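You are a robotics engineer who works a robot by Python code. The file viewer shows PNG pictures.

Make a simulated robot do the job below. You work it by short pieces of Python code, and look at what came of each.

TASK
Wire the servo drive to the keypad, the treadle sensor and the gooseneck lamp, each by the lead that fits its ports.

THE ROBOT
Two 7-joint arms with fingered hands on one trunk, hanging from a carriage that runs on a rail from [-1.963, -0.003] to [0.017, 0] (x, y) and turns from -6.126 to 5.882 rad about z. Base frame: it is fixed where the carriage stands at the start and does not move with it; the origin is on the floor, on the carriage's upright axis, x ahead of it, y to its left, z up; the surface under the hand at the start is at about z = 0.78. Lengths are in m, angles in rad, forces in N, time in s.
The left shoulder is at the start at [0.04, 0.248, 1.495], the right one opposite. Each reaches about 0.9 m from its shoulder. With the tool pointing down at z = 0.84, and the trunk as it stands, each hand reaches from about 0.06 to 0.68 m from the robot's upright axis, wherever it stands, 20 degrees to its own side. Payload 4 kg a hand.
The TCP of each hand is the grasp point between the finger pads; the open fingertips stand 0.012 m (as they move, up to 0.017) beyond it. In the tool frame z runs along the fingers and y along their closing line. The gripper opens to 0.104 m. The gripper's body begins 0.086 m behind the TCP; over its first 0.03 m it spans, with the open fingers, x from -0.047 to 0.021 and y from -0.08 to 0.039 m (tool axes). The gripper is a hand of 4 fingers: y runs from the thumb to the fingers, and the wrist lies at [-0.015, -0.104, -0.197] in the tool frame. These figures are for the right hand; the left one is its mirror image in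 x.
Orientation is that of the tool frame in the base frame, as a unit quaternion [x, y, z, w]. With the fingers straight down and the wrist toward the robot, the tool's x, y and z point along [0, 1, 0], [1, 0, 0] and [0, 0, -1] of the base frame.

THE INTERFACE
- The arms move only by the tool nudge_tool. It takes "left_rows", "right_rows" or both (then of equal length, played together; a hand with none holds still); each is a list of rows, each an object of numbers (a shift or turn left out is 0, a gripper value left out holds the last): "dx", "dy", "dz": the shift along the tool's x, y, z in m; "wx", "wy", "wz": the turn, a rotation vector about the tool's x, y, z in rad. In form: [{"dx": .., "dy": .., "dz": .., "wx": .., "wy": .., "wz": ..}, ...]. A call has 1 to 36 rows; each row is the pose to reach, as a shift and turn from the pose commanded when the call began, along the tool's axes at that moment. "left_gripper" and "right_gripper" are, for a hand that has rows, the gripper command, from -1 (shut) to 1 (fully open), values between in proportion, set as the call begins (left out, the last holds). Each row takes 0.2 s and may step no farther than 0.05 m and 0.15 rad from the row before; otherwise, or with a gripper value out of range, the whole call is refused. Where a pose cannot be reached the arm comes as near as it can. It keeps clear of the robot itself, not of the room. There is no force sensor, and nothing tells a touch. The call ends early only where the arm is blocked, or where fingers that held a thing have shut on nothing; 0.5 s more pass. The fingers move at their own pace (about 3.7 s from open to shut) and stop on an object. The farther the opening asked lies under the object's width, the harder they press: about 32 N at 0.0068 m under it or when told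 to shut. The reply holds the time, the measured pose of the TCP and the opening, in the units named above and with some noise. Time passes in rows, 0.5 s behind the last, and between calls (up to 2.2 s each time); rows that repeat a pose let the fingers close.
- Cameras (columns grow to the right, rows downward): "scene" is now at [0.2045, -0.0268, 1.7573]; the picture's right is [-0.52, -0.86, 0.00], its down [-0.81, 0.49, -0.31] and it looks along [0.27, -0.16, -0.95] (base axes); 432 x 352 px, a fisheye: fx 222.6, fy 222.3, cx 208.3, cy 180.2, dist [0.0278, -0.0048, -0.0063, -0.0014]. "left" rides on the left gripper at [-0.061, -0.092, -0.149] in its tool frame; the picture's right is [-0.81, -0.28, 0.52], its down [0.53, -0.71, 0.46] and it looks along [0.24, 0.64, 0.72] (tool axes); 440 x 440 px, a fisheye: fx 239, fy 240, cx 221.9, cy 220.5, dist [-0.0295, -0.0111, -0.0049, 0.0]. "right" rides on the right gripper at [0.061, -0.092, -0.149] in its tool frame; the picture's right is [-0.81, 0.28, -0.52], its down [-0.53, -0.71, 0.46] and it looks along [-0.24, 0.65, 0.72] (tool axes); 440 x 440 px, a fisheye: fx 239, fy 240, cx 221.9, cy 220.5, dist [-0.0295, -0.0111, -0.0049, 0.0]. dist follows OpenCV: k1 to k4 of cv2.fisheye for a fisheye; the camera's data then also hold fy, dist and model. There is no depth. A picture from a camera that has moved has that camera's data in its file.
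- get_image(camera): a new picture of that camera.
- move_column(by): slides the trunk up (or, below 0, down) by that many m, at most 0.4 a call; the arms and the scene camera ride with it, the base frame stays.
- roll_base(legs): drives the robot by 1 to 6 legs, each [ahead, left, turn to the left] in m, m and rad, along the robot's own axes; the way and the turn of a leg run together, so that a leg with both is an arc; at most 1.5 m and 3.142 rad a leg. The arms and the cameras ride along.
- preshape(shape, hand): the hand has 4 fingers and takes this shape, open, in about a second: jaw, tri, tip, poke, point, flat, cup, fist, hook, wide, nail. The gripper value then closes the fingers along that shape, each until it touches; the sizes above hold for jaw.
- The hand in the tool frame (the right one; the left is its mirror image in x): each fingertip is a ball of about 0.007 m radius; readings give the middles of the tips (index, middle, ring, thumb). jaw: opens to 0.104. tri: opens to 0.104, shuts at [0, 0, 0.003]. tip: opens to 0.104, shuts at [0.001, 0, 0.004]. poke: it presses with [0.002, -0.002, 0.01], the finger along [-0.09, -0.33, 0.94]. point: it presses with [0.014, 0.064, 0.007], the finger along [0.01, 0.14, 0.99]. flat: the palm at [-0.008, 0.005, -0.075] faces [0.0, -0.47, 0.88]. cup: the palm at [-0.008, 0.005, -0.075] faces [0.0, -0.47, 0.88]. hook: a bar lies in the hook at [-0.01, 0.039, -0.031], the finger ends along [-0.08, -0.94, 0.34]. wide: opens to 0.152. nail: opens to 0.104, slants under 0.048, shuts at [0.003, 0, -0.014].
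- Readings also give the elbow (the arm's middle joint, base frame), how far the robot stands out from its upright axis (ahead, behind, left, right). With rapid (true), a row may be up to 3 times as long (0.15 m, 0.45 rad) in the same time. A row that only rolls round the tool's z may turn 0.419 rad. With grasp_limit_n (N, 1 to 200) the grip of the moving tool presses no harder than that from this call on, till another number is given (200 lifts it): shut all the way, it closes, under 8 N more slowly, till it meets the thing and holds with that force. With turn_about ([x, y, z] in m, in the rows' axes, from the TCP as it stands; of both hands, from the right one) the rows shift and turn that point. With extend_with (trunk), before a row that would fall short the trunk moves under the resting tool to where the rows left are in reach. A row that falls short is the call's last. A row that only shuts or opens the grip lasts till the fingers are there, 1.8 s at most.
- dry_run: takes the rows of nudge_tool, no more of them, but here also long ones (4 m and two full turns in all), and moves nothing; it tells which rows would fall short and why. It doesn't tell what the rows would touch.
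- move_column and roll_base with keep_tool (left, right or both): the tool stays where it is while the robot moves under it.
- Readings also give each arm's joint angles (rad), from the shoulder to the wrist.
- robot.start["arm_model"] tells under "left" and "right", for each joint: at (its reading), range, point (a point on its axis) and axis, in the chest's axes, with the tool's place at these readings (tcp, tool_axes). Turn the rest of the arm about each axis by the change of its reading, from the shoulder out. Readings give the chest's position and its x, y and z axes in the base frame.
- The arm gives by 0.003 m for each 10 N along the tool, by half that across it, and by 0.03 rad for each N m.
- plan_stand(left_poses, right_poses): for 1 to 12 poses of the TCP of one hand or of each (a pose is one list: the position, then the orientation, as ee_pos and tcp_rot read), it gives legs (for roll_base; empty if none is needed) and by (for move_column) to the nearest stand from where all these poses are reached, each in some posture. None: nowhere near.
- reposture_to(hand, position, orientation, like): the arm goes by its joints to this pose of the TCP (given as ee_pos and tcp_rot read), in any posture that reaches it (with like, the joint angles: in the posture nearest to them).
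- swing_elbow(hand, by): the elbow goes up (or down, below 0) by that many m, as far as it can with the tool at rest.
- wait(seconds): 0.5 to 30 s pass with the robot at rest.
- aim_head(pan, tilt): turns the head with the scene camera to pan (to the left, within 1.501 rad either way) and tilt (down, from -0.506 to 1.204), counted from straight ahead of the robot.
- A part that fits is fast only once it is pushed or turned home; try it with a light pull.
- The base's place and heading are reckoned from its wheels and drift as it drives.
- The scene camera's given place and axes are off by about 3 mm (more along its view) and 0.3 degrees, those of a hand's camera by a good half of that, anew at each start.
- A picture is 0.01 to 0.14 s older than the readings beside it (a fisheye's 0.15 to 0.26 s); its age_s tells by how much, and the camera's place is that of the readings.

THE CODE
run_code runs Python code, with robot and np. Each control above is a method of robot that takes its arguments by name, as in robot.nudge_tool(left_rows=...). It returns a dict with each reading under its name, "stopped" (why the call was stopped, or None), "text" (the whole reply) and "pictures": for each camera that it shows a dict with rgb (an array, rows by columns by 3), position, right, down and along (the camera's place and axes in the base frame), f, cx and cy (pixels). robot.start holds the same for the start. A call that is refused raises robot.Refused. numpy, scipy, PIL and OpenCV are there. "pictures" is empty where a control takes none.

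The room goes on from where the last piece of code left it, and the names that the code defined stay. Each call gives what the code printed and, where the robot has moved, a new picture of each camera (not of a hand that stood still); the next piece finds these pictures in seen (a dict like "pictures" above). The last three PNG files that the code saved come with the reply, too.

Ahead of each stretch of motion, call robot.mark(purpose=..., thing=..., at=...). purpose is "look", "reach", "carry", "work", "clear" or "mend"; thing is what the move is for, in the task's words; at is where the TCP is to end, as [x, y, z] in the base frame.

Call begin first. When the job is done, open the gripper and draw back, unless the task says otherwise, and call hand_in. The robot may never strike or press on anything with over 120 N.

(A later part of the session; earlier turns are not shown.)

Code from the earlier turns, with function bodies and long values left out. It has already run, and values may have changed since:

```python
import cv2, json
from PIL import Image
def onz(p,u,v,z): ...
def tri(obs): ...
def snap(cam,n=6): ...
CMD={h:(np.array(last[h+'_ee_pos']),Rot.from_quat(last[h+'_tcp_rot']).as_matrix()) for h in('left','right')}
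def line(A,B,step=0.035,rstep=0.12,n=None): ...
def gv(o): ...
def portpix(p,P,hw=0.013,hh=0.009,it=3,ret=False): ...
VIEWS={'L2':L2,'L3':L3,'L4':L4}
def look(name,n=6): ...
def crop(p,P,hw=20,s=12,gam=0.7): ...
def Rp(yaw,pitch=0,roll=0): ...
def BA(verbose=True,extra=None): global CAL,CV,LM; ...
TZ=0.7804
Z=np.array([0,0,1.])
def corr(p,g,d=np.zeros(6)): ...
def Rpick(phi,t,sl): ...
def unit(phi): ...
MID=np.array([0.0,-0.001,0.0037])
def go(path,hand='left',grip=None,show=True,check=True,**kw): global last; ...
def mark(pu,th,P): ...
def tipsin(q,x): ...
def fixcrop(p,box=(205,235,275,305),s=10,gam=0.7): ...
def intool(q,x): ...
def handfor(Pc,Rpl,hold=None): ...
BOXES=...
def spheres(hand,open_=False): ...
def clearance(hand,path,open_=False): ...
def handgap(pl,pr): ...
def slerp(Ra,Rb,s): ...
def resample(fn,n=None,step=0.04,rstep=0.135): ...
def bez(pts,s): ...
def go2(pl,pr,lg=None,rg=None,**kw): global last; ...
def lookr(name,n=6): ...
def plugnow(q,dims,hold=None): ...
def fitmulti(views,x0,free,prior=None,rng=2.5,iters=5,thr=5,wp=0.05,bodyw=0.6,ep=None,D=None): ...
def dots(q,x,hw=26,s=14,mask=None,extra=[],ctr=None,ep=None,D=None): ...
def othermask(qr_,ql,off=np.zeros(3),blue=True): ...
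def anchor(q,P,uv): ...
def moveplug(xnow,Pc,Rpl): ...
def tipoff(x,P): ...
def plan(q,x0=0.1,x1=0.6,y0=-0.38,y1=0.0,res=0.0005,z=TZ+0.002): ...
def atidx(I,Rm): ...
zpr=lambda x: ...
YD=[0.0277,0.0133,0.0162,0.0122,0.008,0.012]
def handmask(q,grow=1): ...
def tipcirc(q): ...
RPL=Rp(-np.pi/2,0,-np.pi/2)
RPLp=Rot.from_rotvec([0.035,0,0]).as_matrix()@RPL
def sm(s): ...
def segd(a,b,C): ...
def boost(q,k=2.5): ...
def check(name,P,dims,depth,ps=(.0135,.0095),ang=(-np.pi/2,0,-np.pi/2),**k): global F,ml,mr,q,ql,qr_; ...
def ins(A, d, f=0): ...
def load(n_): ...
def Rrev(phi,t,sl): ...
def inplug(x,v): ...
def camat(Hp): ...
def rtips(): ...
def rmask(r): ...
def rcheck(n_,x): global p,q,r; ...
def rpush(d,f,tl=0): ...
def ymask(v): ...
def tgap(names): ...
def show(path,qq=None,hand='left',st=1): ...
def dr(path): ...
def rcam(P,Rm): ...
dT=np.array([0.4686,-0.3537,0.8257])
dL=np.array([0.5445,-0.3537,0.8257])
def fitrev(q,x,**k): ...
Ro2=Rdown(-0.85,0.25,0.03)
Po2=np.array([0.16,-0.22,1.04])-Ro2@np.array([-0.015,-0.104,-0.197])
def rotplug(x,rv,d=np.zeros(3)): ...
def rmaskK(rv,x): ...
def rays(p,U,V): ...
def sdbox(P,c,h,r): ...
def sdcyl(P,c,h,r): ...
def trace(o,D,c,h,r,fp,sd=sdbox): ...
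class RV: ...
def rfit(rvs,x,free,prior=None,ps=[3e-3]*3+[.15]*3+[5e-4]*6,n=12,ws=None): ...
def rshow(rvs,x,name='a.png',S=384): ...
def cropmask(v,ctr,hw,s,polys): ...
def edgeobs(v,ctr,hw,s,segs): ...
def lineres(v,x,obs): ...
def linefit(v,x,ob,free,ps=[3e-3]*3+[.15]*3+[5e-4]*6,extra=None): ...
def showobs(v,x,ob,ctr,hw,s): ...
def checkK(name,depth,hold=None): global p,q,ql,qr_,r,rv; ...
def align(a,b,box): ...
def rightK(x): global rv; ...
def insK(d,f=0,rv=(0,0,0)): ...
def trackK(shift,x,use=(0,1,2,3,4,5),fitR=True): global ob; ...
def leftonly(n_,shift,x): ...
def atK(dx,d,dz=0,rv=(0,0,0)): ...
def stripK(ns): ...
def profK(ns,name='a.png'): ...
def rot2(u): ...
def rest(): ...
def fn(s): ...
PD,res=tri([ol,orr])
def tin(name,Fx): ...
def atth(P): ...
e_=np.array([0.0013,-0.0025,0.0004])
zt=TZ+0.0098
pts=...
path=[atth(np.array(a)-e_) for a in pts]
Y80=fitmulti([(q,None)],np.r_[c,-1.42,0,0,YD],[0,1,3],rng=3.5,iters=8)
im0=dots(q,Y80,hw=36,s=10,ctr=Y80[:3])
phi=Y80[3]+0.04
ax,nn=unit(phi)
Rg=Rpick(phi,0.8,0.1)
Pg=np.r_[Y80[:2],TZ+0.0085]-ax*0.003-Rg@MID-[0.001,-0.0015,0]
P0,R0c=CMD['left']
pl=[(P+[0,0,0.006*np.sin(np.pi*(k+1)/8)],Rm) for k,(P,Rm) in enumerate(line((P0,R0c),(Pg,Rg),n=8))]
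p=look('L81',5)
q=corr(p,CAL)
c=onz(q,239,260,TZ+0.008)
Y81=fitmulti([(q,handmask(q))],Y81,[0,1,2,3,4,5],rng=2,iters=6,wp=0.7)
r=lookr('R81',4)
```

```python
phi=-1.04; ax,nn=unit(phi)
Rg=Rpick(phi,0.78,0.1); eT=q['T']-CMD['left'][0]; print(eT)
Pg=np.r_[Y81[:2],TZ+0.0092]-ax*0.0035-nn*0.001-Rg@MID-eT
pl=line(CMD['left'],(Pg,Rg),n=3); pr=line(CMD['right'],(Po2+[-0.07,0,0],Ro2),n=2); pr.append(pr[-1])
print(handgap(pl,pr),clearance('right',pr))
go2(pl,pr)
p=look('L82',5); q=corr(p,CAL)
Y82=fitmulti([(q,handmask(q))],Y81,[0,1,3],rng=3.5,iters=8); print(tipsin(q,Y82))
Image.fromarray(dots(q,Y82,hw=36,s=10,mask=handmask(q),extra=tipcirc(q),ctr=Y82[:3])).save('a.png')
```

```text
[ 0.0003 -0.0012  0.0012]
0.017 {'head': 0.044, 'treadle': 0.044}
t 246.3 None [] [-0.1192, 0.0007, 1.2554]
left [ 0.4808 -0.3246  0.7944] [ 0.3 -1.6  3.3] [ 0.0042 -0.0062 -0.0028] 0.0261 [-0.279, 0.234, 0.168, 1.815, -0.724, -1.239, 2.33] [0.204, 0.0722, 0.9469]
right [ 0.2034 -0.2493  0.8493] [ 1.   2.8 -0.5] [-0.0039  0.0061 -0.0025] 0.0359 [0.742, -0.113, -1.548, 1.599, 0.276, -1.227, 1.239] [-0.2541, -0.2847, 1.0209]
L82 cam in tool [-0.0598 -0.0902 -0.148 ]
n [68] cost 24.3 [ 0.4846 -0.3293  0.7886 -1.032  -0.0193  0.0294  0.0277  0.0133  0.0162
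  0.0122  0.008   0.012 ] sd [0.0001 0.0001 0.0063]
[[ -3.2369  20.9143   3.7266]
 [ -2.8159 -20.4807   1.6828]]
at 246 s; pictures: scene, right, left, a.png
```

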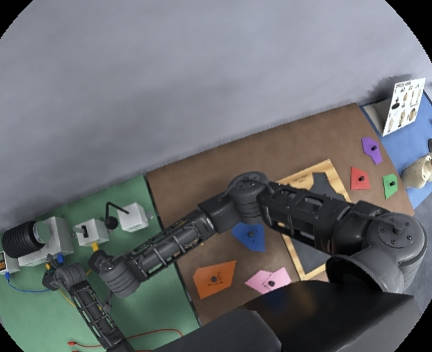

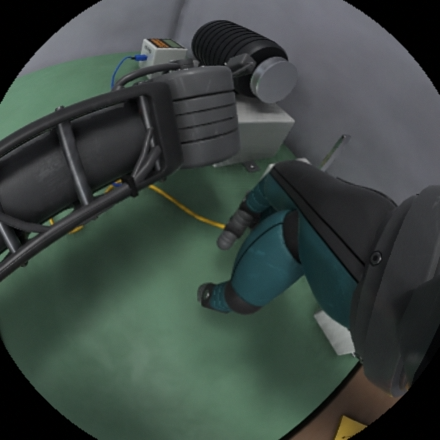

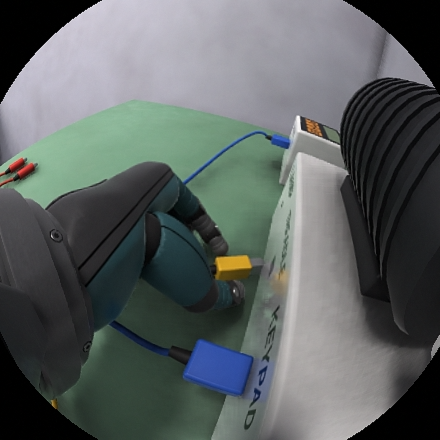

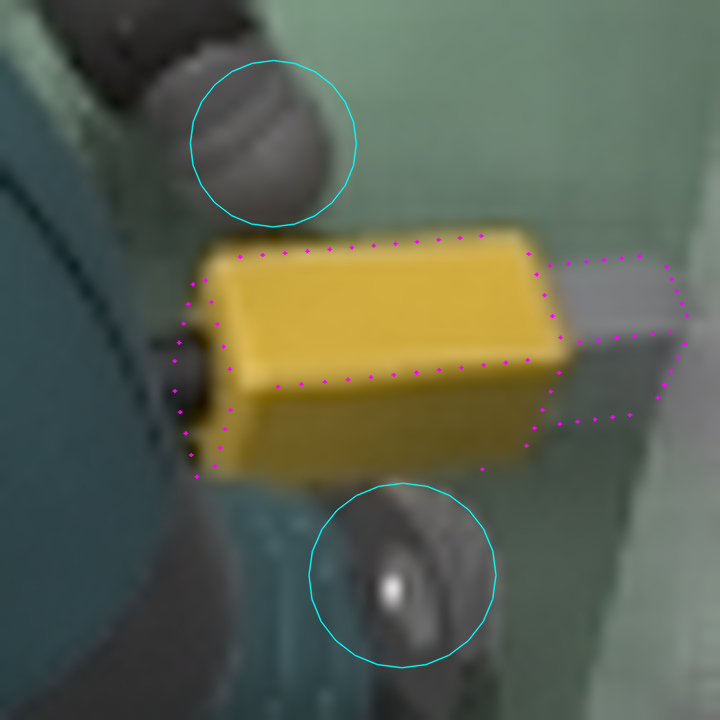

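```python
Pg2=Pg-Z*0.003
go([(Pg2,Rg)]*3,grip=-1,grasp_limit_n=8)
p=look('L83',5); q=corr(p,CAL)
Y83=fitmulti([(q,handmask(q))],Y82,[0,1,3],rng=3,iters=7,wp=0.3)
Y83=fitmulti([(q,handmask(q))],Y83,list(range(6)),rng=2,iters=6,wp=0.5,prior=zpr)
print(tipsin(q,Y83),intool(q,Y83))
Image.fromarray(np.hstack([fixcrop(VIEWS['L70'],(200,230,275,305),10),fixcrop(p,(200,230,275,305),10)])).save('a.png')
HOLD=intool(q,Y83); print(clearance('left',[handfor(dT+[0,0.014,0],RPL)]))
```

```text
t 247.3 stopped None pos [ 0.4809 -0.324   0.791 ] err mm [ 0.4 -1.   2.9] rot err [-0.0006 -0.0058 -0.0023] open 0.0097 
 q [-0.281, 0.23, 0.166, 1.81, -0.728, -1.234, 2.337] elbow [0.202, 0.0707, 0.9447] chest [-0.1191, 0.0005, 1.2554] tips [-0.0013, 0.0103, 0.0037] [-0.0032, -0.0153, 0.0029]
L83 cam in tool [-0.0608 -0.0914 -0.1485]
n [62] cost 23.2 [ 0.482  -0.3295  0.7886 -0.9866 -0.0193  0.0294  0.0277  0.0133  0.0162
  0.0122  0.008   0.012 ] sd [0.0001 0.0001 0.0062]
n [60] cost 17.7 [ 0.482  -0.3297  0.7887 -0.9696  0.0066  0.0229  0.0277  0.0133  0.0162
  0.0122  0.008   0.012 ] sd [0.0002 0.0001 0.0002 0.0099 0.013  0.0141]
[[ -1.5955  13.1325   0.8231]
 [ -0.8626 -12.5338   1.3838]] (array([-0.0023, -0.0029,  0.0049]), array([[-0.7022,  0.0384, -0.7109],
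       [ 0.0012,  0.9986,  0.0528],
       [ 0.712 ,  0.0362, -0.7013]]))
{'drive': 0.01, 'motor': 0.04, 'table': 0.002}
at 247 s; pictures: scene, left, a.png
```

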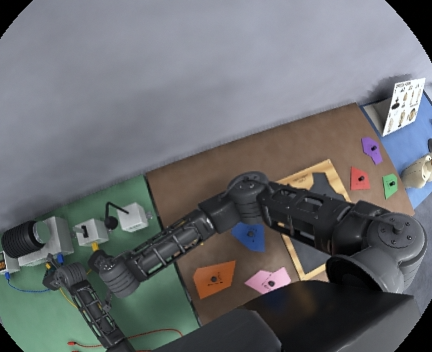

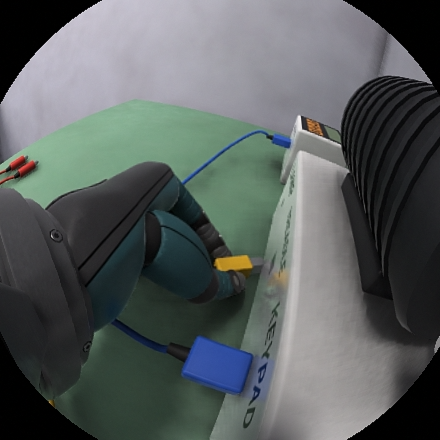

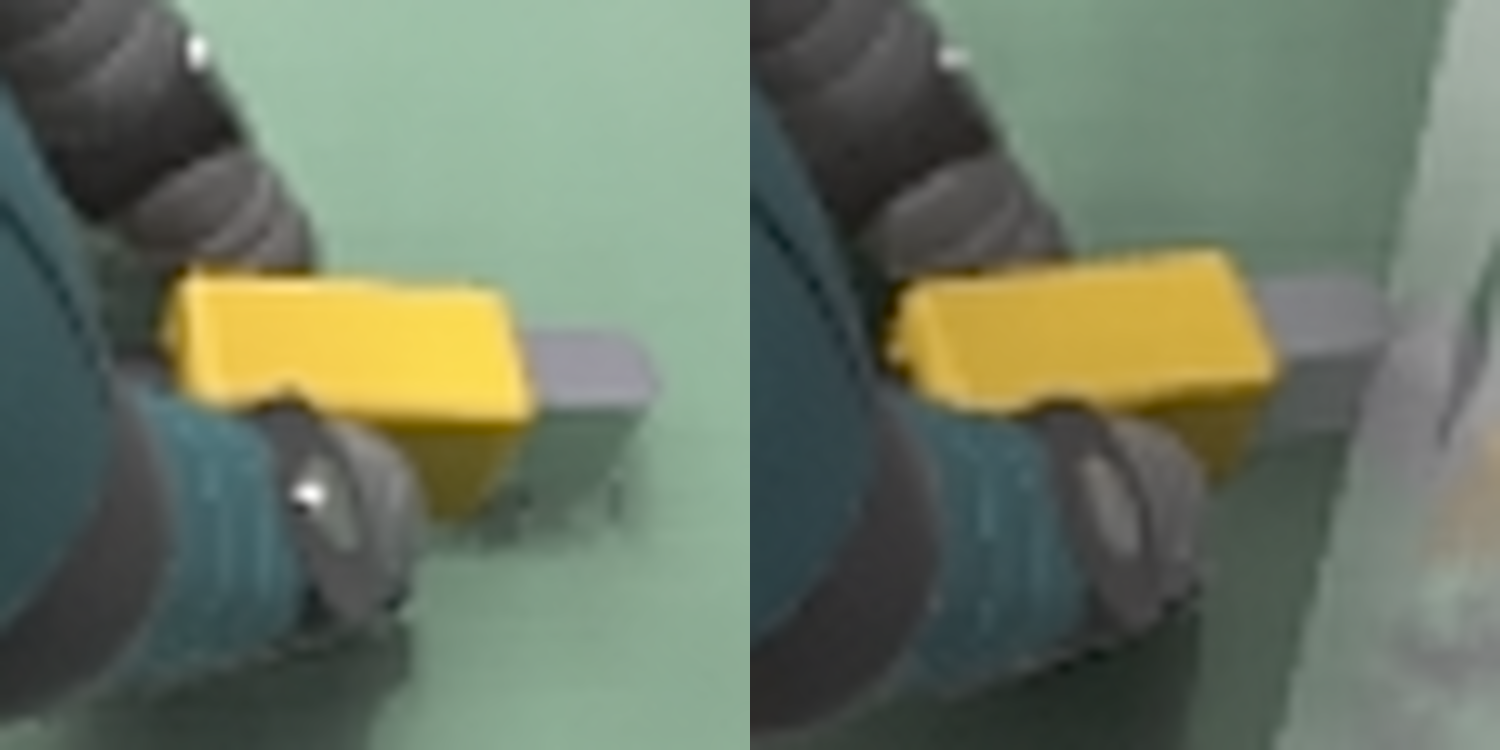

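```python
import inspect
print(BOXES)
print(RPL,RPLp,MID,dT,PD,dL,Po2,Ro2)
ps=snap('scene',4); pl_=snap('left',4); pr_=snap('right',4)
Image.fromarray(ps['rgb'].astype(np.uint8)).resize((1080,880),Image.LANCZOS).save('s.png')
Image.fromarray(np.hstack([pl_['rgb'],pr_['rgb']]).astype(np.uint8)).resize((1760,880),Image.LANCZOS).save('a.png')
```

```text
{'lamp': ([0.035, -0.425, 0.78], [0.118, -0.352, 0.868]), 'neck': ([0.07, -0.42, 0.86], [0.095, -0.36, 1.03]), 'head': ([0.058, -0.375, 0.975], [0.107, -0.328, 1.035]), 'treadle': ([0.2, -0.425, 0.78], [0.285, -0.352, 0.868]), 'lever': ([0.23, -0.42, 0.86], [0.26, -0.365, 0.93]), 'drive': ([0.352, -0.48, 0.78], [0.582, -0.354, 0.868]), 'motor': ([0.385, -0.48, 0.86], [0.57, -0.377, 0.98]), 'keypad': ([0.664, -0.43, 0.78], [0.776, -0.353, 0.87]), 'wall': ([-3, -2, 0], [3, -0.533, 3]), 'front': ([1.025, -2, 0], [3, 3, 3]), 'table': ([0, -0.6, 0.7], [0.93, 0.08, 0.7804]), 'puzzle': ([-1, -0.6, 0.7], [0, 0.08, 0.815])}
[[ 0.  0.  1.]
 [-1.  0.  0.]
 [ 0. -1.  0.]] [[ 0.      0.      1.    ]
 [-0.9994  0.035   0.    ]
 [-0.035  -0.9994  0.    ]] [ 0.     -0.001   0.0037] [ 0.4686 -0.3537  0.8257] [ 0.4672 -0.3531  0.8255] [ 0.5445 -0.3537  0.8257] [ 0.2724 -0.2521  0.8498] [[ 0.7328  0.6597  0.1667]
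 [ 0.6339 -0.7509  0.1851]
 [ 0.2473 -0.03   -0.9685]]
at 247 s; pictures: s.png, a.png
```

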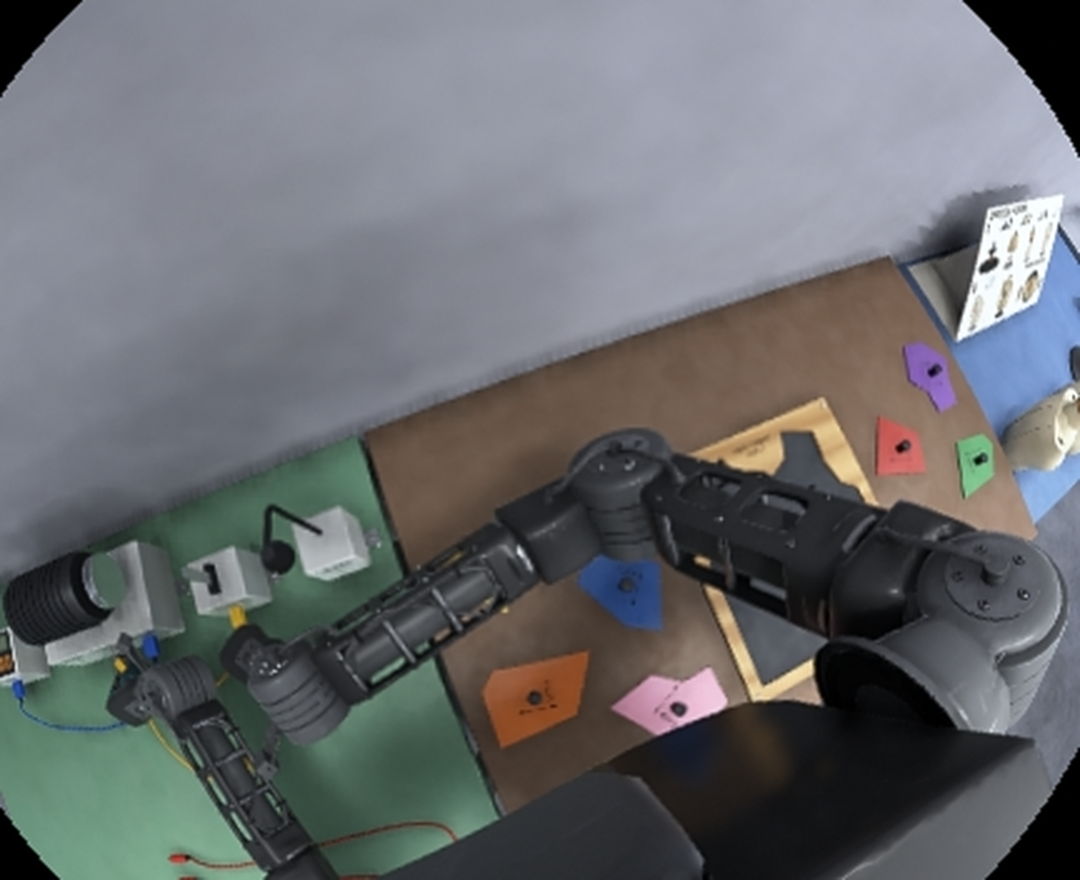

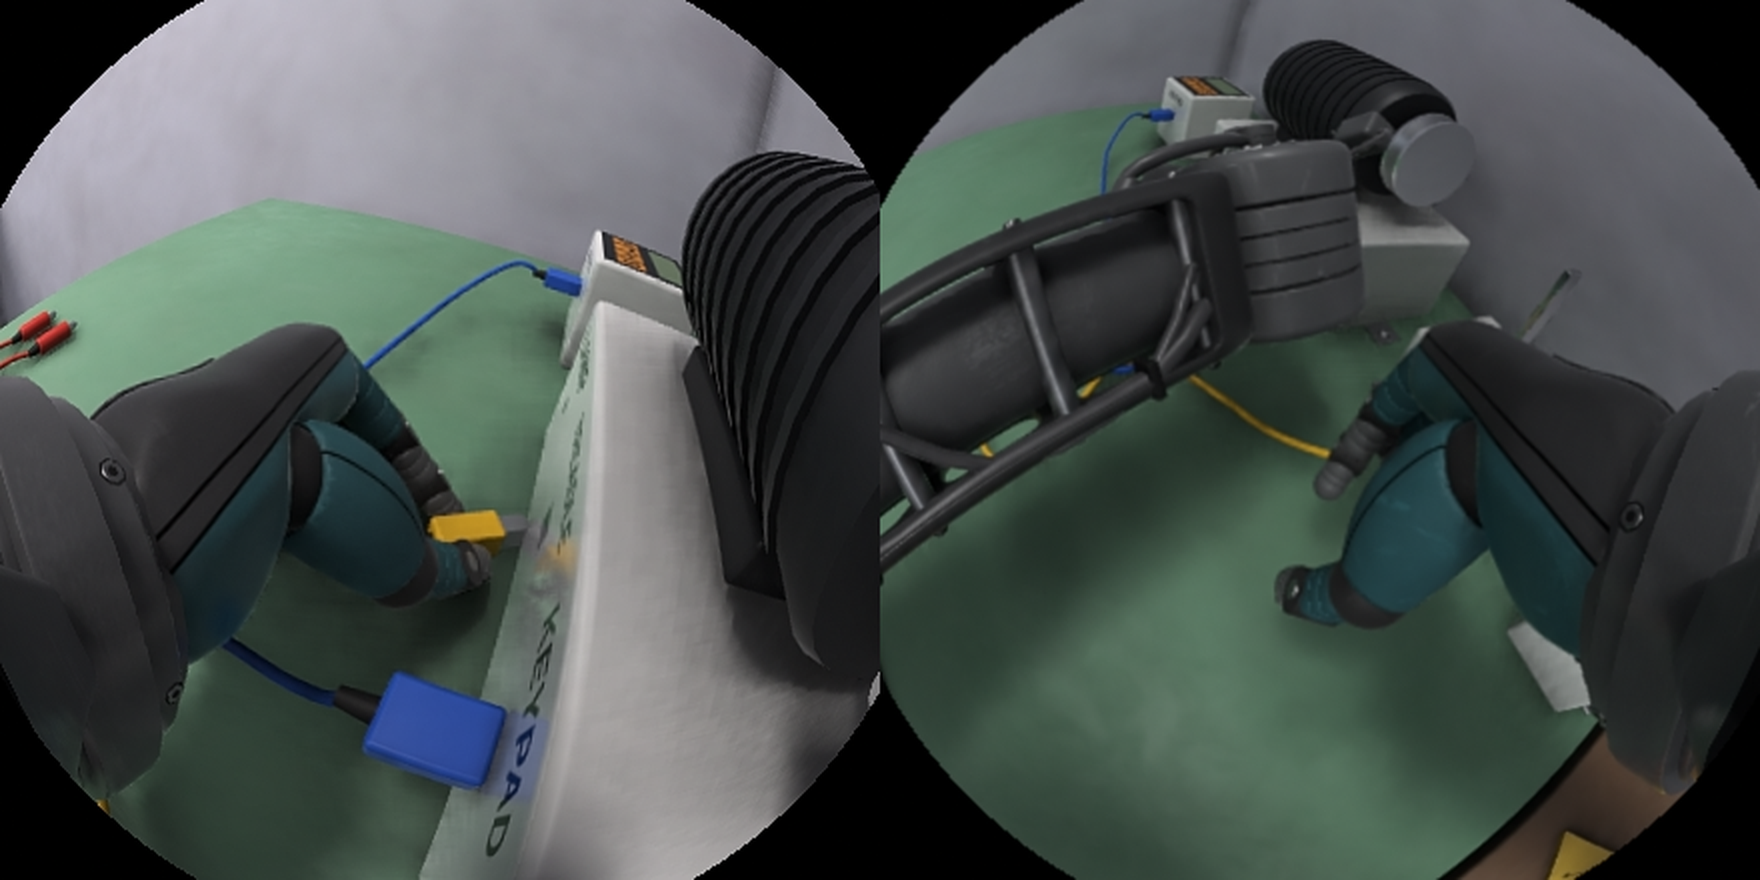

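```python
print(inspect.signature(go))
BOXES['blueplug']=([0.385,-0.354,0.819],[0.402,-0.305,0.832])
P0,R0=CMD['left']; c0=P0+R0@HOLD[0]
Pst,Rst=handfor(PD+[0,0.062,0.018],RPLp); cst=PD+[0,0.062,0.018]
c1=c0+[-0.003,0.014,0.018]
def fn(s):
    c=bez([c1,c1+[-0.003,0.03,0.05],cst+[0,0.02,0.045],cst],s); Rm=slerp(R0,Rst,sm((s-0.08)/0.85))
    return (c-Rm@HOLD[0],Rm)
path=resample(fn,step=0.03,rstep=0.13)
print(len(path),clearance('left',path),clearance('left',[CMD['left']]))
for p in path[:8]: print(clearance('left',[p]))
print(handgap(path,[CMD['right']]*len(path)))
show(path,st=2)
print(clearance('left',[handfor(PD+[0,0.014,0],RPLp)]))
```

```text
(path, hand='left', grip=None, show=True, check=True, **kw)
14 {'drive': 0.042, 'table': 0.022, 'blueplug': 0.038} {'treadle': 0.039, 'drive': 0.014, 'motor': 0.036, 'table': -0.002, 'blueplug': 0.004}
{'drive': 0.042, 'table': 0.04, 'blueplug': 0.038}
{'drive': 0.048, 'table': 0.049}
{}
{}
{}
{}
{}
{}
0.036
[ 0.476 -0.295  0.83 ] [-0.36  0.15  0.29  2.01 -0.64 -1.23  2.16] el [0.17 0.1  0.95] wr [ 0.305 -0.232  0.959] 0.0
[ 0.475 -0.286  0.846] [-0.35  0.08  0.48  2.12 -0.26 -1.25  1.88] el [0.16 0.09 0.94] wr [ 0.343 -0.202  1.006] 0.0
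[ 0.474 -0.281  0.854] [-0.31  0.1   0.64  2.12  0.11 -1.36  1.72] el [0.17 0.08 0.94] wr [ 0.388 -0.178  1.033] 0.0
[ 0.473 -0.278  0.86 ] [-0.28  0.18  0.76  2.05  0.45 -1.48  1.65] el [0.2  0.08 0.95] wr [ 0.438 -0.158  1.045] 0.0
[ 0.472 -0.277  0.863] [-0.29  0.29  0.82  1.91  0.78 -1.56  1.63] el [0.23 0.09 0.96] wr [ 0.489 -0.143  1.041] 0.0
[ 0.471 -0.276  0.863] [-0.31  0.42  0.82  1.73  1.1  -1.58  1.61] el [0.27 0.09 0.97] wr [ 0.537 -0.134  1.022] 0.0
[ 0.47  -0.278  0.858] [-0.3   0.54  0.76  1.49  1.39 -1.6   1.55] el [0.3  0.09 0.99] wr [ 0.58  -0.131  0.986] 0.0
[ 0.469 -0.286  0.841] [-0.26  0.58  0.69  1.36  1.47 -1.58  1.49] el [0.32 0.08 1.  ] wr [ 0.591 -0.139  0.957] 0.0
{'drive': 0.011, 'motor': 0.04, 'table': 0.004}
at 247 s; pictures: none, as the robot has not moved
```

```python
mark('carry','yellow lead plug to the drive TREADLE port',Pst)
pl=[(P0+[-0.001,0.003,0.007],R0),(P0+[-0.002,0.009,0.013],R0),(P0+[-0.003,0.02,0.019],R0)]
go(pl,'left',grip=-1,grasp_limit_n=8)
p=look('L85',8); q=corr(p,CAL); x=plugnow(q,YD); m=handmask(q)
F=fitmulti([(q,m)],x,[0,1,2,3,4,5],wp=0.7)
print(tipsin(q,F).round(1), intool(q,F))
Image.fromarray(np.hstack([crop(q,x[:3],30,12),dots(q,F,hw=30,s=12,mask=m)])).save('a.png')
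```

```text
t 248.4 stopped None pos [ 0.4783 -0.3052  0.809 ] err mm [ 0.8 -2.2  1.9] rot err [ 0.0042 -0.0062 -0.0028] open 0.0077 
 q [-0.346, 0.239, 0.188, 1.908, -0.698, -1.264, 2.306] elbow [0.1994, 0.0917, 0.947] chest [-0.1194, 0.0007, 1.2549] tips [-0.0014, 0.0112, 0.0028] [-0.0006, -0.0137, 0.0027]
L85 cam in tool [-0.0613 -0.0905 -0.1476]
n [63] cost 20.2 [ 0.4805 -0.3109  0.8054 -1.1321 -0.0793  0.0909  0.0277  0.0133  0.0162
  0.0122  0.008   0.012 ] sd [0.0007 0.0001 0.0007 0.0151 0.0172 0.0162]
[[ -4.2  13.3   2.1]
 [ -1.  -11.4   1.7]] (array([-0.0017, -0.0026,  0.0057]), array([[-0.763 , -0.1179, -0.6356],
       [-0.1525,  0.9883, -0.0004],
       [ 0.6282,  0.0966, -0.772 ]]))
at 248 s; pictures: scene, left, a.png
```

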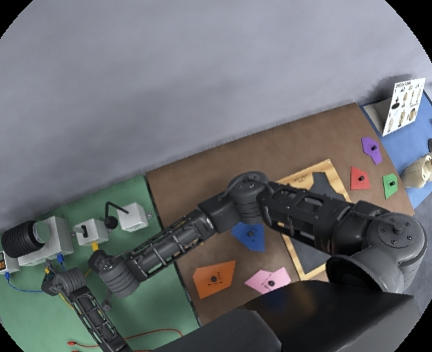

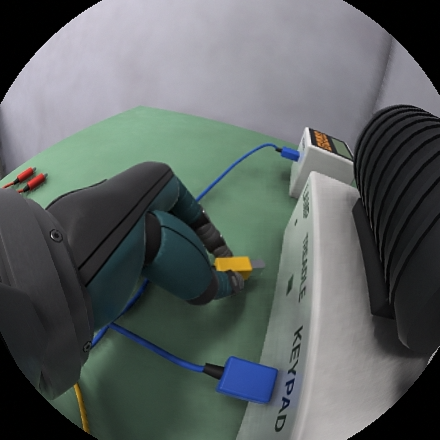

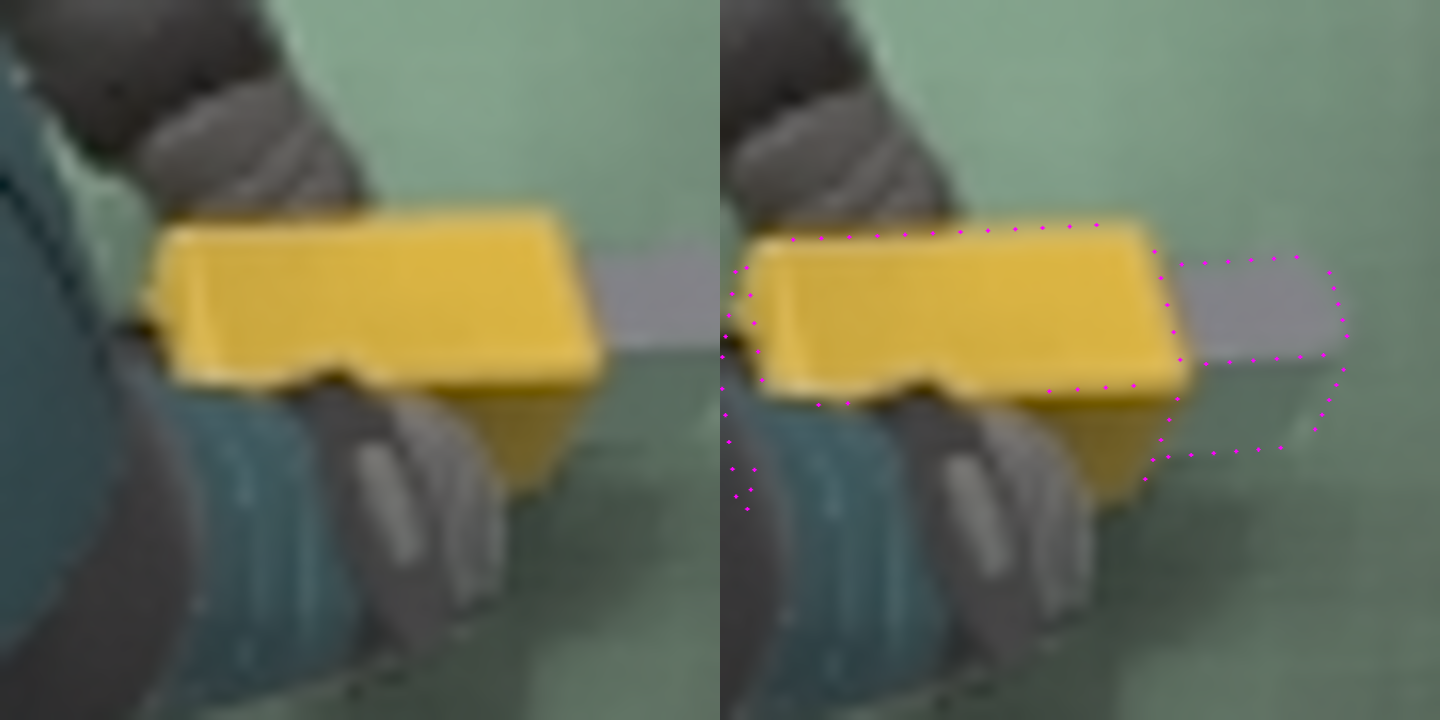

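```python
pl=[(P0+[-0.003,0.025,0.024],R0),(P0+[-0.004,0.029,0.03],R0)]
go(pl,'left',grip=-1,grasp_limit_n=12.5)
p=look('L86',8); q=corr(p,CAL); HOLD=intool(corr(VIEWS['L85'],CAL),F); x=plugnow(q,YD); m=handmask(q)
F=fitmulti([(q,m)],x,[0,1,2,3,4,5],wp=0.7)
print(tipsin(q,F).round(1), intool(q,F))
Image.fromarray(np.hstack([crop(q,x[:3],30,12),dots(q,F,hw=30,s=12,mask=m)])).save('a.png')
```

```text
t 249.2 stopped None pos [ 0.4776 -0.2976  0.8193] err mm [ 1.1 -3.6  1.2] rot err [ 0.0058 -0.0049 -0.0047] open 0.0086 
 q [-0.375, 0.236, 0.204, 1.958, -0.688, -1.274, 2.285] elbow [0.1989, 0.1015, 0.949] chest [-0.1193, 0.0008, 1.2549] tips [-0.0007, 0.0099, 0.0045] [-0.0029, -0.0138, 0.0031]
L86 cam in tool [-0.0595 -0.0907 -0.1492]
n [62] cost 24.0 [ 0.4792 -0.3013  0.8163 -0.9969 -0.0444  0.0344  0.0277  0.0133  0.0162
  0.0122  0.008   0.012 ] sd [0.0007 0.0001 0.0008 0.0127 0.0148 0.0134]
[[ -1.5  11.9   0.3]
 [ -0.3 -11.9   1.8]] (array([-0.0018, -0.002 ,  0.0052]), array([[-0.741 ,  0.014 , -0.6714],
       [-0.0219,  0.9987,  0.045 ],
       [ 0.6711,  0.048 , -0.7398]]))
at 249 s; pictures: scene, left, a.png
```

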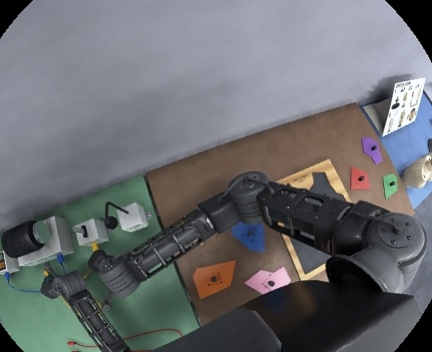

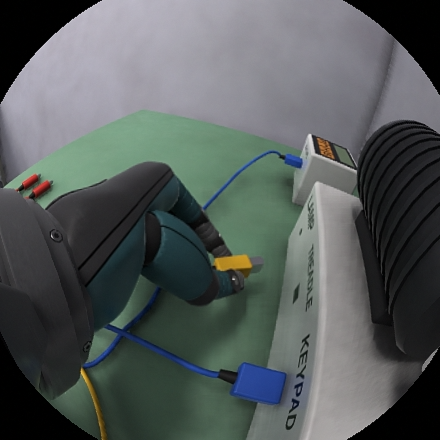

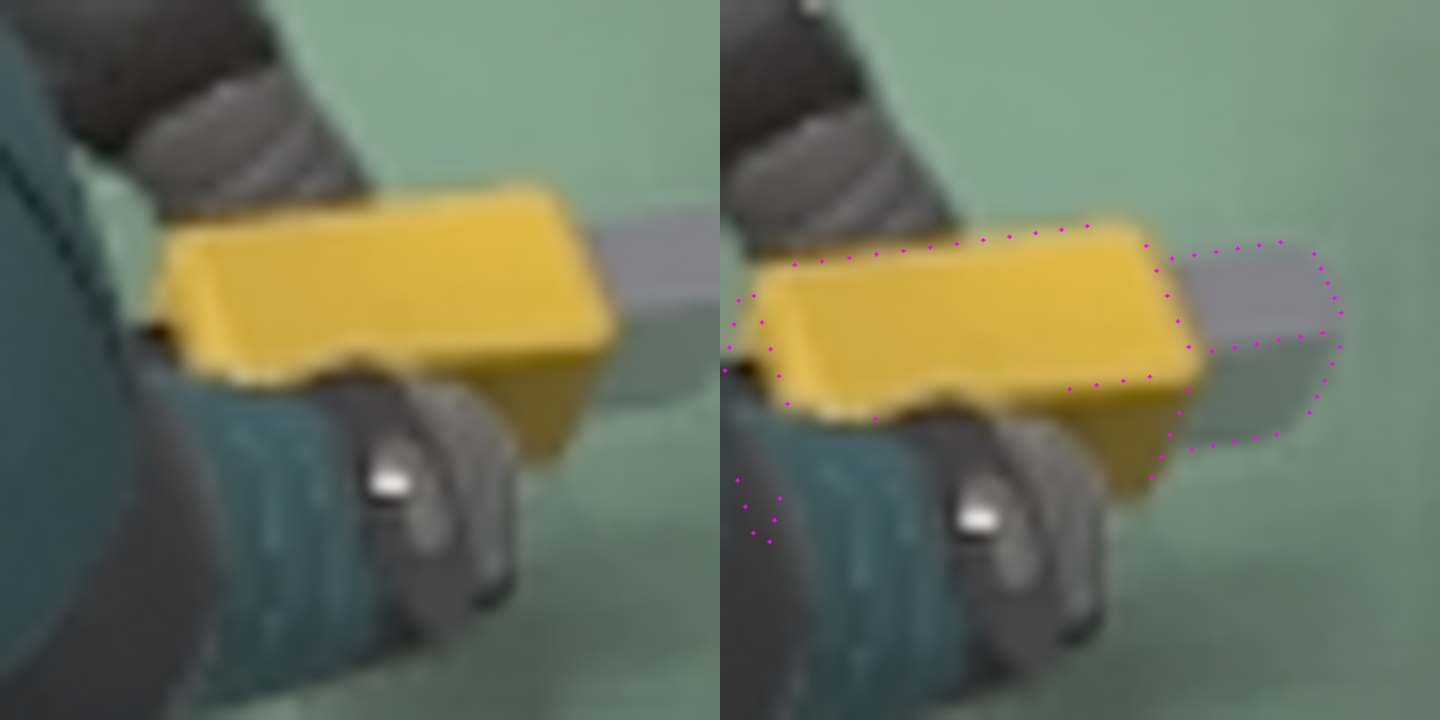

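```python
HOLD=intool(q,F)
P0,R0=CMD['left']; c1=P0+R0@HOLD[0]
cst=PD+[0,0.056,0.014]; Pst,Rst=handfor(cst,RPLp)
def fn(s):
    c=bez([c1,c1+[-0.003,0.015,0.04],cst+[0,0.02,0.04],cst],s); Rm=slerp(R0,Rst,sm((s-0.03)/0.9))
    return (c-Rm@HOLD[0],Rm)
pl=resample(fn,step=0.03,rstep=0.125); n=len(pl)
Pr0=CMD['right'][0]
pr=[(Pr0+(Po2-Pr0)*sm((k/n-0.4)/0.6),Ro2) for k in range(1,n+1)]
print(n,clearance('left',pl),handgap(pl,pr),clearance('left',[handfor(PD+[0,0.014,0],RPLp)]))
assert handgap(pl,pr)>0.02
mark('carry','yellow lead plug to the drive TREADLE port',Pst)
go2(pl,pr)
p=look('L87',8); q=corr(p,CAL); r=lookr('R87',8)
x=plugnow(q,YD)
Image.fromarray(np.hstack([crop(q,x[:3]+[0,-0.025,0],50,8),crop(r,x[:3]+[0,-0.025,0],50,8)])).save('a.png')
```

```text
14 {'table': 0.019, 'blueplug': 0.05} 0.051 {'drive': 0.01, 'motor': 0.039, 'table': 0.005}
t 252.4 None [] [-0.1188, -0.0009, 1.2544]
left [ 0.4711 -0.2911  0.8392] [1.1 1.1 1.3] [ 0.0034  0.0029 -0.0015] 0.0075 [-0.106, 0.52, 0.749, 1.29, 1.29, -1.751, 1.445] [0.3101, 0.0387, 0.9818]
right [ 0.274  -0.251   0.8492] [ 1.6  1.1 -0.6] [-0.004   0.0057  0.    ] 0.0359 [0.791, -0.335, -1.56, 1.288, 0.326, -1.138, 1.229] [-0.1881, -0.2661, 1.0462]
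L87 cam in tool [-0.0624 -0.0916 -0.1483]
at 252 s; pictures: scene, right, left, a.png
```

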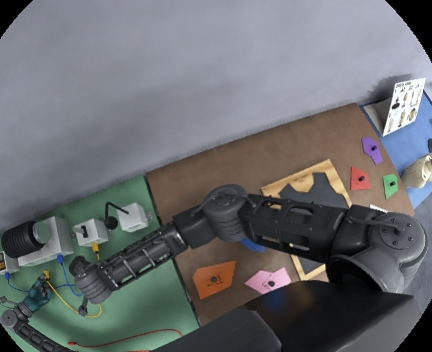

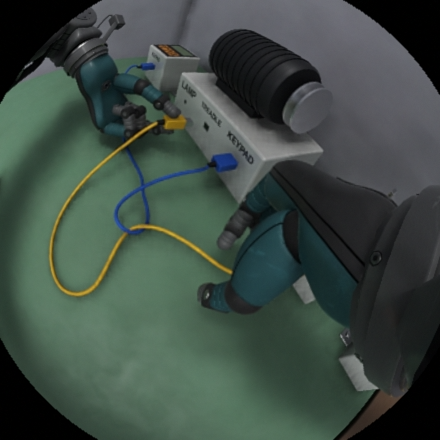

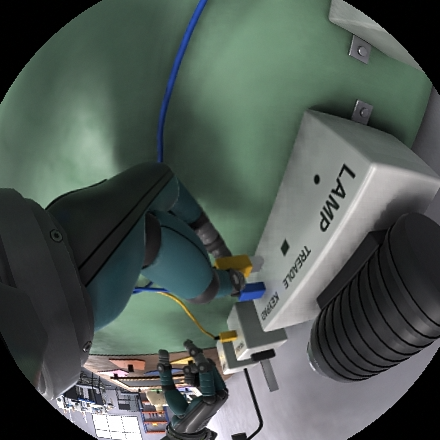

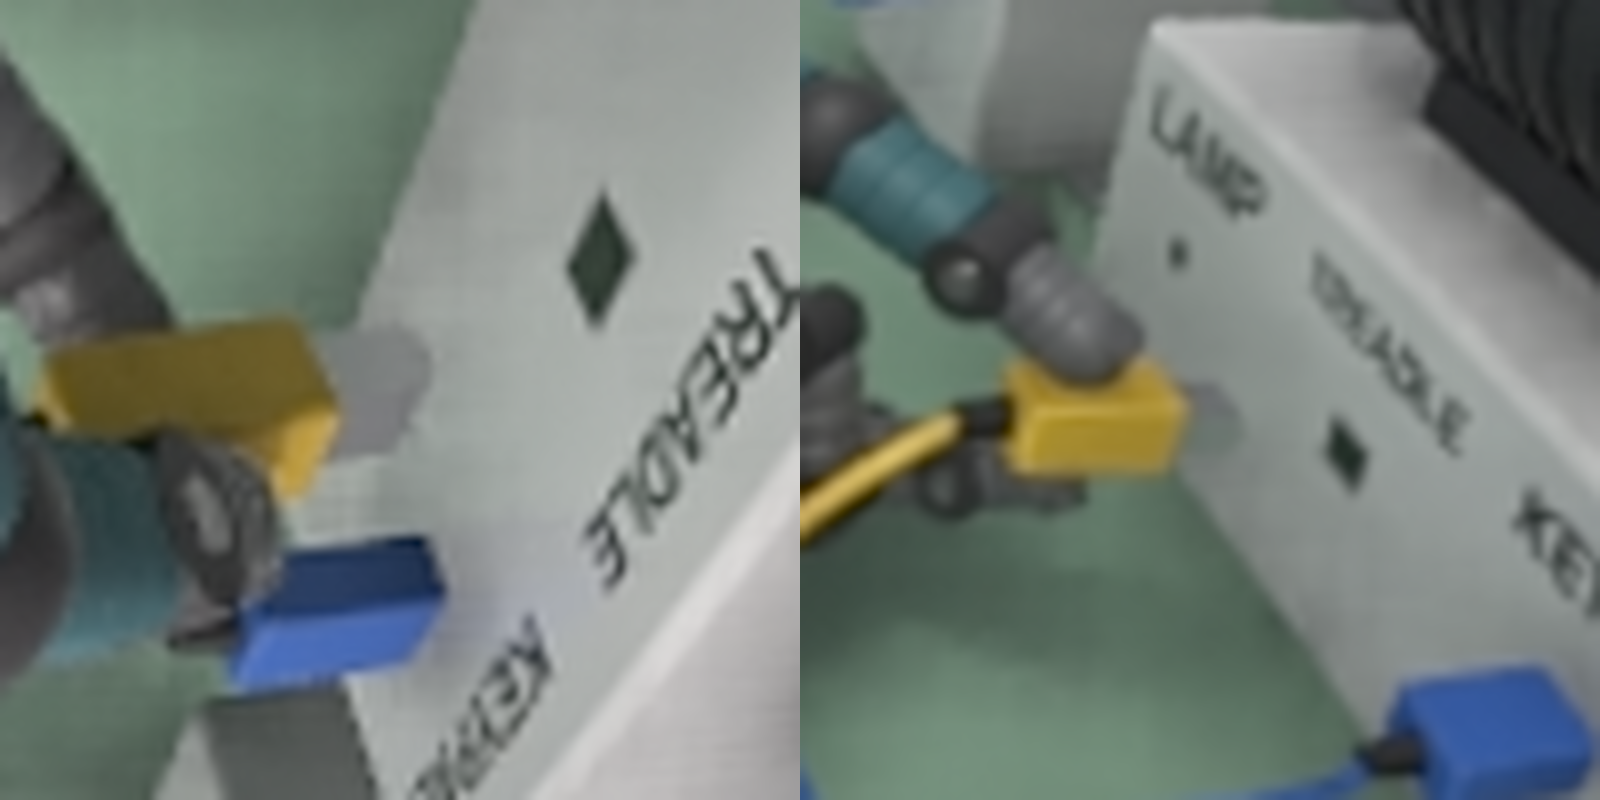

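```python
ol=portpix(q,PD); orr=portpix(r,PD); PDn,e=tri([ol,orr]); print(PDn,e,PD)
PD=PDn; REFL=anchor(q,PD,ol[1:]); REFR=anchor(r,PD,orr[1:])
ol2=portpix(q,dL,0.008,0.007); or2=portpix(r,dL,0.008,0.007); print('lamp port',tri([ol2,or2]),portpix(q,dL,0.008,0.007,ret=True))
ml=handmask(q); im=np.asarray(q['rgb'],np.float32); ml|=cv2.dilate(((im[...,2]>im[...,0]*1.5)&(im[...,2]>im[...,1]*1.2)).astype(np.uint8),np.ones((5,5),np.uint8))
mr=othermask(REFR,q); x=plugnow(q,YD)
F=fitmulti([(REFL,ml),(REFR,mr)],x,[0,1,2]); F2=fitmulti([(REFL,ml),(REFR,mr)],F,list(range(6)),wp=0.3,thr=3)
print(tipoff(F2,PD),(F2[3:6]-[-np.pi/2,0,-np.pi/2]).round(3),tipsin(q,F2).round(1),intool(q,F2))
Image.fromarray(np.hstack([dots(REFL,F2,mask=ml),dots(REFR,F2,mask=mr)])).save('a.png')
```

```text
[ 0.4683 -0.3538  0.8253] [array([0.6, 0.3]), array([-0.3,  0.2])] [ 0.4672 -0.3531  0.8255]
lamp port (array([ 0.5437, -0.3538,  0.8253]), [array([0.5, 0.2]), array([-0.2,  0.1])]) (array([ 0.5435, -0.3537,  0.8249]), (np.float64(0.007), np.float64(0.007)))
n [58, 63] cost 82.0 [ 0.4678 -0.2991  0.8395 -1.5716  0.0385 -1.5724  0.0277  0.0133  0.0162
  0.0122  0.008   0.012 ] sd [0.0001 0.0001 0.0001]
n [60, 61] cost 49.3 [ 0.4676 -0.2991  0.8401 -1.603   0.1096 -1.653   0.0277  0.0133  0.0162
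  0.0122  0.008   0.012 ] sd [0.0001 0.0001 0.0001 0.0086 0.0063 0.0169]
[-1.49 28.74 11.94] [-0.032  0.11  -0.082] [[ -3.1  12.9   2.6]
 [ -3.2 -12.1   2.1]] (array([-0.0023, -0.0019,  0.0074]), array([[-0.7169,  0.1199, -0.6868],
       [ 0.0478,  0.9912,  0.1232],
       [ 0.6956,  0.0555, -0.7163]]))
at 252 s; pictures: a.png
```

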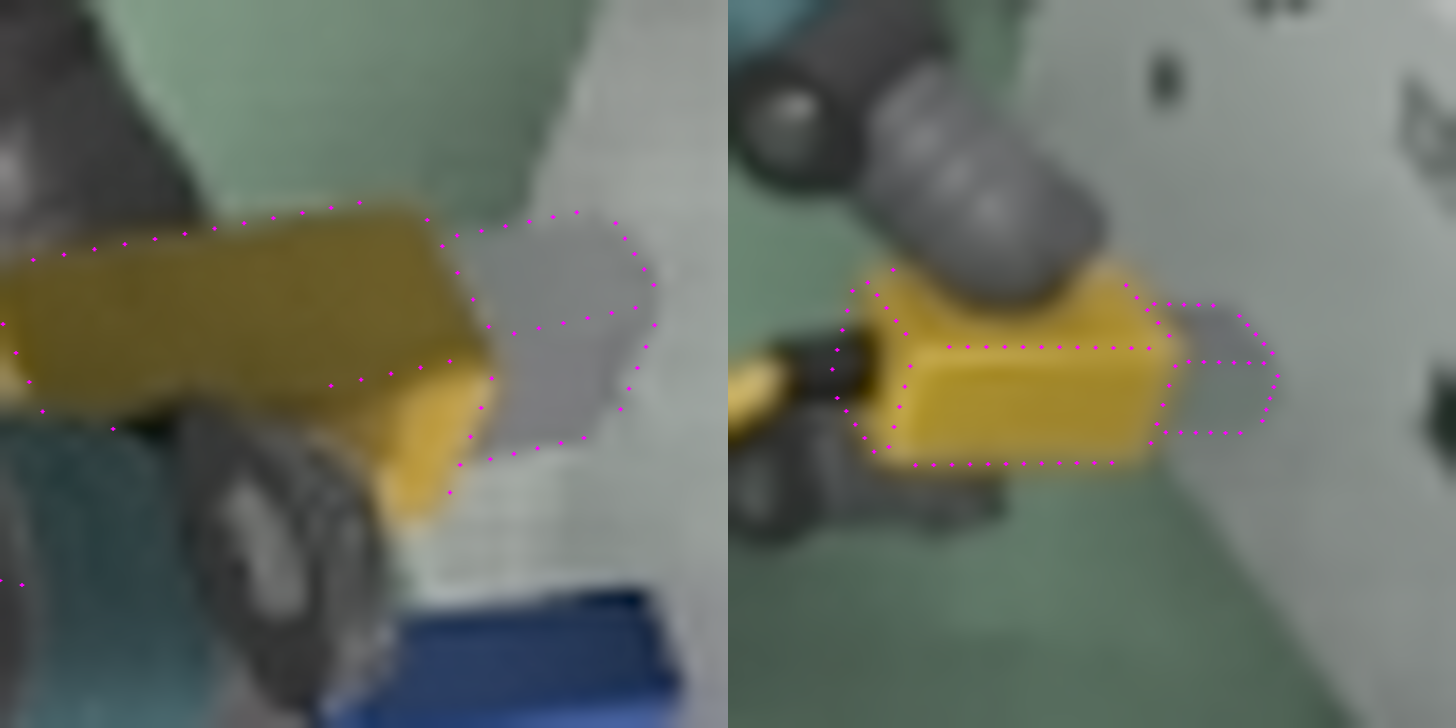

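```python
HOLD=intool(q,F2)
for pit,rol in[(0,0),(0.035,0),(0.05,0),(0.035,0.03),(0.035,-0.03)]:
    T_=moveplug(F2,PD+[0,0.028,0],Rp(-np.pi/2,pit,-np.pi/2+rol))
    sp=spheres('left'); C=T_[0]+sp[:,:3]@T_[1].T
    print(pit,rol,clearance('left',[T_]),((C[:,2]-sp[:,3]-TZ)*1000).round(1)[2:8])
print(C[2:8].round(3))
# blue cord on the table from the left camera
im=np.asarray(q['rgb'],np.float32); b=(im[...,2]>im[...,0]*1.8)&(im[...,2]>im[...,1]*1.2)
for v in range(10,160,20): print(onz(q,np.nonzero(b[v])[0].mean(),v,TZ+0.002).round(3))
im=np.asarray(r['rgb'],np.float32); b=(im[...,2]>im[...,0]*1.8)&(im[...,2]>im[...,1]*1.1)
for v in range(150,180,6): print('r',onz(r,np.nonzero(b[v,:150])[0].mean(),v,TZ+0.002).round(3))
```

```text
0 0 {'drive': 0.025, 'table': 0.002} [5.  2.2 3.  6.8 4.4 2.5]
0.035 0 {'drive': 0.026, 'table': 0.004} [5.8 3.5 4.9 8.6 6.6 5.6]
0.05 0 {'drive': 0.026, 'table': 0.004} [6.2 4.1 5.8 9.4 7.6 6.9]
0.035 0.03 {'drive': 0.026, 'table': 0.004} [ 6.9  4.3  5.4 10.7  8.3  6.8]
0.035 -0.03 {'drive': 0.026, 'table': 0.003} [4.8 2.8 4.5 6.6 5.  4.4]
[[ 0.501 -0.3    0.793]
 [ 0.492 -0.288  0.791]
 [ 0.481 -0.27   0.793]
 [ 0.534 -0.274  0.798]
 [ 0.52  -0.26   0.796]
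 [ 0.506 -0.239  0.797]]
[ 0.653 -0.304  0.782]
[ 0.629 -0.251  0.782]
[ 0.614 -0.232  0.782]
[ 0.6   -0.248  0.782]
[ 0.586 -0.262  0.782]
[ 0.571 -0.247  0.782]
[ 0.556 -0.245  0.782]
[ 0.54  -0.246  0.782]
r [ 0.493 -0.247  0.782]
r [ 0.479 -0.248  0.782]
r [ 0.466 -0.248  0.782]
r [ 0.453 -0.25   0.782]
r [ 0.441 -0.25   0.782]
at 252 s; pictures: none, as the robot has not moved
```

```python
LT=YD[0]/2+YD[3]
def aimtip(xn,tip,Rpl,L): return moveplug(xn,np.array(tip)-Rpl[:,0]*L,Rpl)
T1=aimtip(F2,PD+[0,0.005,0.0003],RPLp,LT)
mark('carry','yellow lead plug to the drive TREADLE port',T1[0])
A0=CMD['left']
pl=[(A0[0]+(T1[0]-A0[0])*np.array([s,s,sm(s*1.1)]),slerp(A0[1],T1[1],min(1,s*1.25))) for s in(0.3,0.6,0.85,1)]
go(pl,'left')
F,F2=check('88',PD,YD,-0.005,ang=(-np.pi/2,0.035,-np.pi/2),hw=0.03)
```

```text
t 253.8 stopped None pos [ 0.4705 -0.3164  0.8246] err mm [-0.1 -0.6  0.5] rot err [ 0.0007  0.0012 -0.0007] open 0.0075 
 q [-0.08, 0.478, 0.731, 1.286, 1.253, -1.632, 1.372] elbow [0.2996, 0.0321, 0.9727] chest [-0.1189, -0.0008, 1.2544] tips [-0.0003, 0.011, 0.0041] [-0.0029, -0.0138, 0.0031]
L88 cam in tool [-0.0626 -0.0913 -0.1482]
label match 0.963
label match 0.975
n [61, 54] cost 55.8 [ 0.4679 -0.3244  0.8261 -1.5708  0.035  -1.5708  0.0277  0.0133  0.0162
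  0.0122  0.008   0.012 ] sd [0.0001 0.0001 0.0001]
n [58, 60] cost 41.4 [ 0.4678 -0.3245  0.8254 -1.5505 -0.0057 -1.5205  0.0277  0.0133  0.0162
  0.0122  0.008   0.012 ] sd [0.0001 0.0001 0.0001 0.0083 0.007  0.0123]
tip-port mm [-0.35  3.33 -0.14] [0.02 3.19 0.3 ] angles [ 0.02  -0.006  0.05 ] TCP by label [ 0.9 -2.5  0.3]
at 254 s; pictures: scene, left, a.png
```

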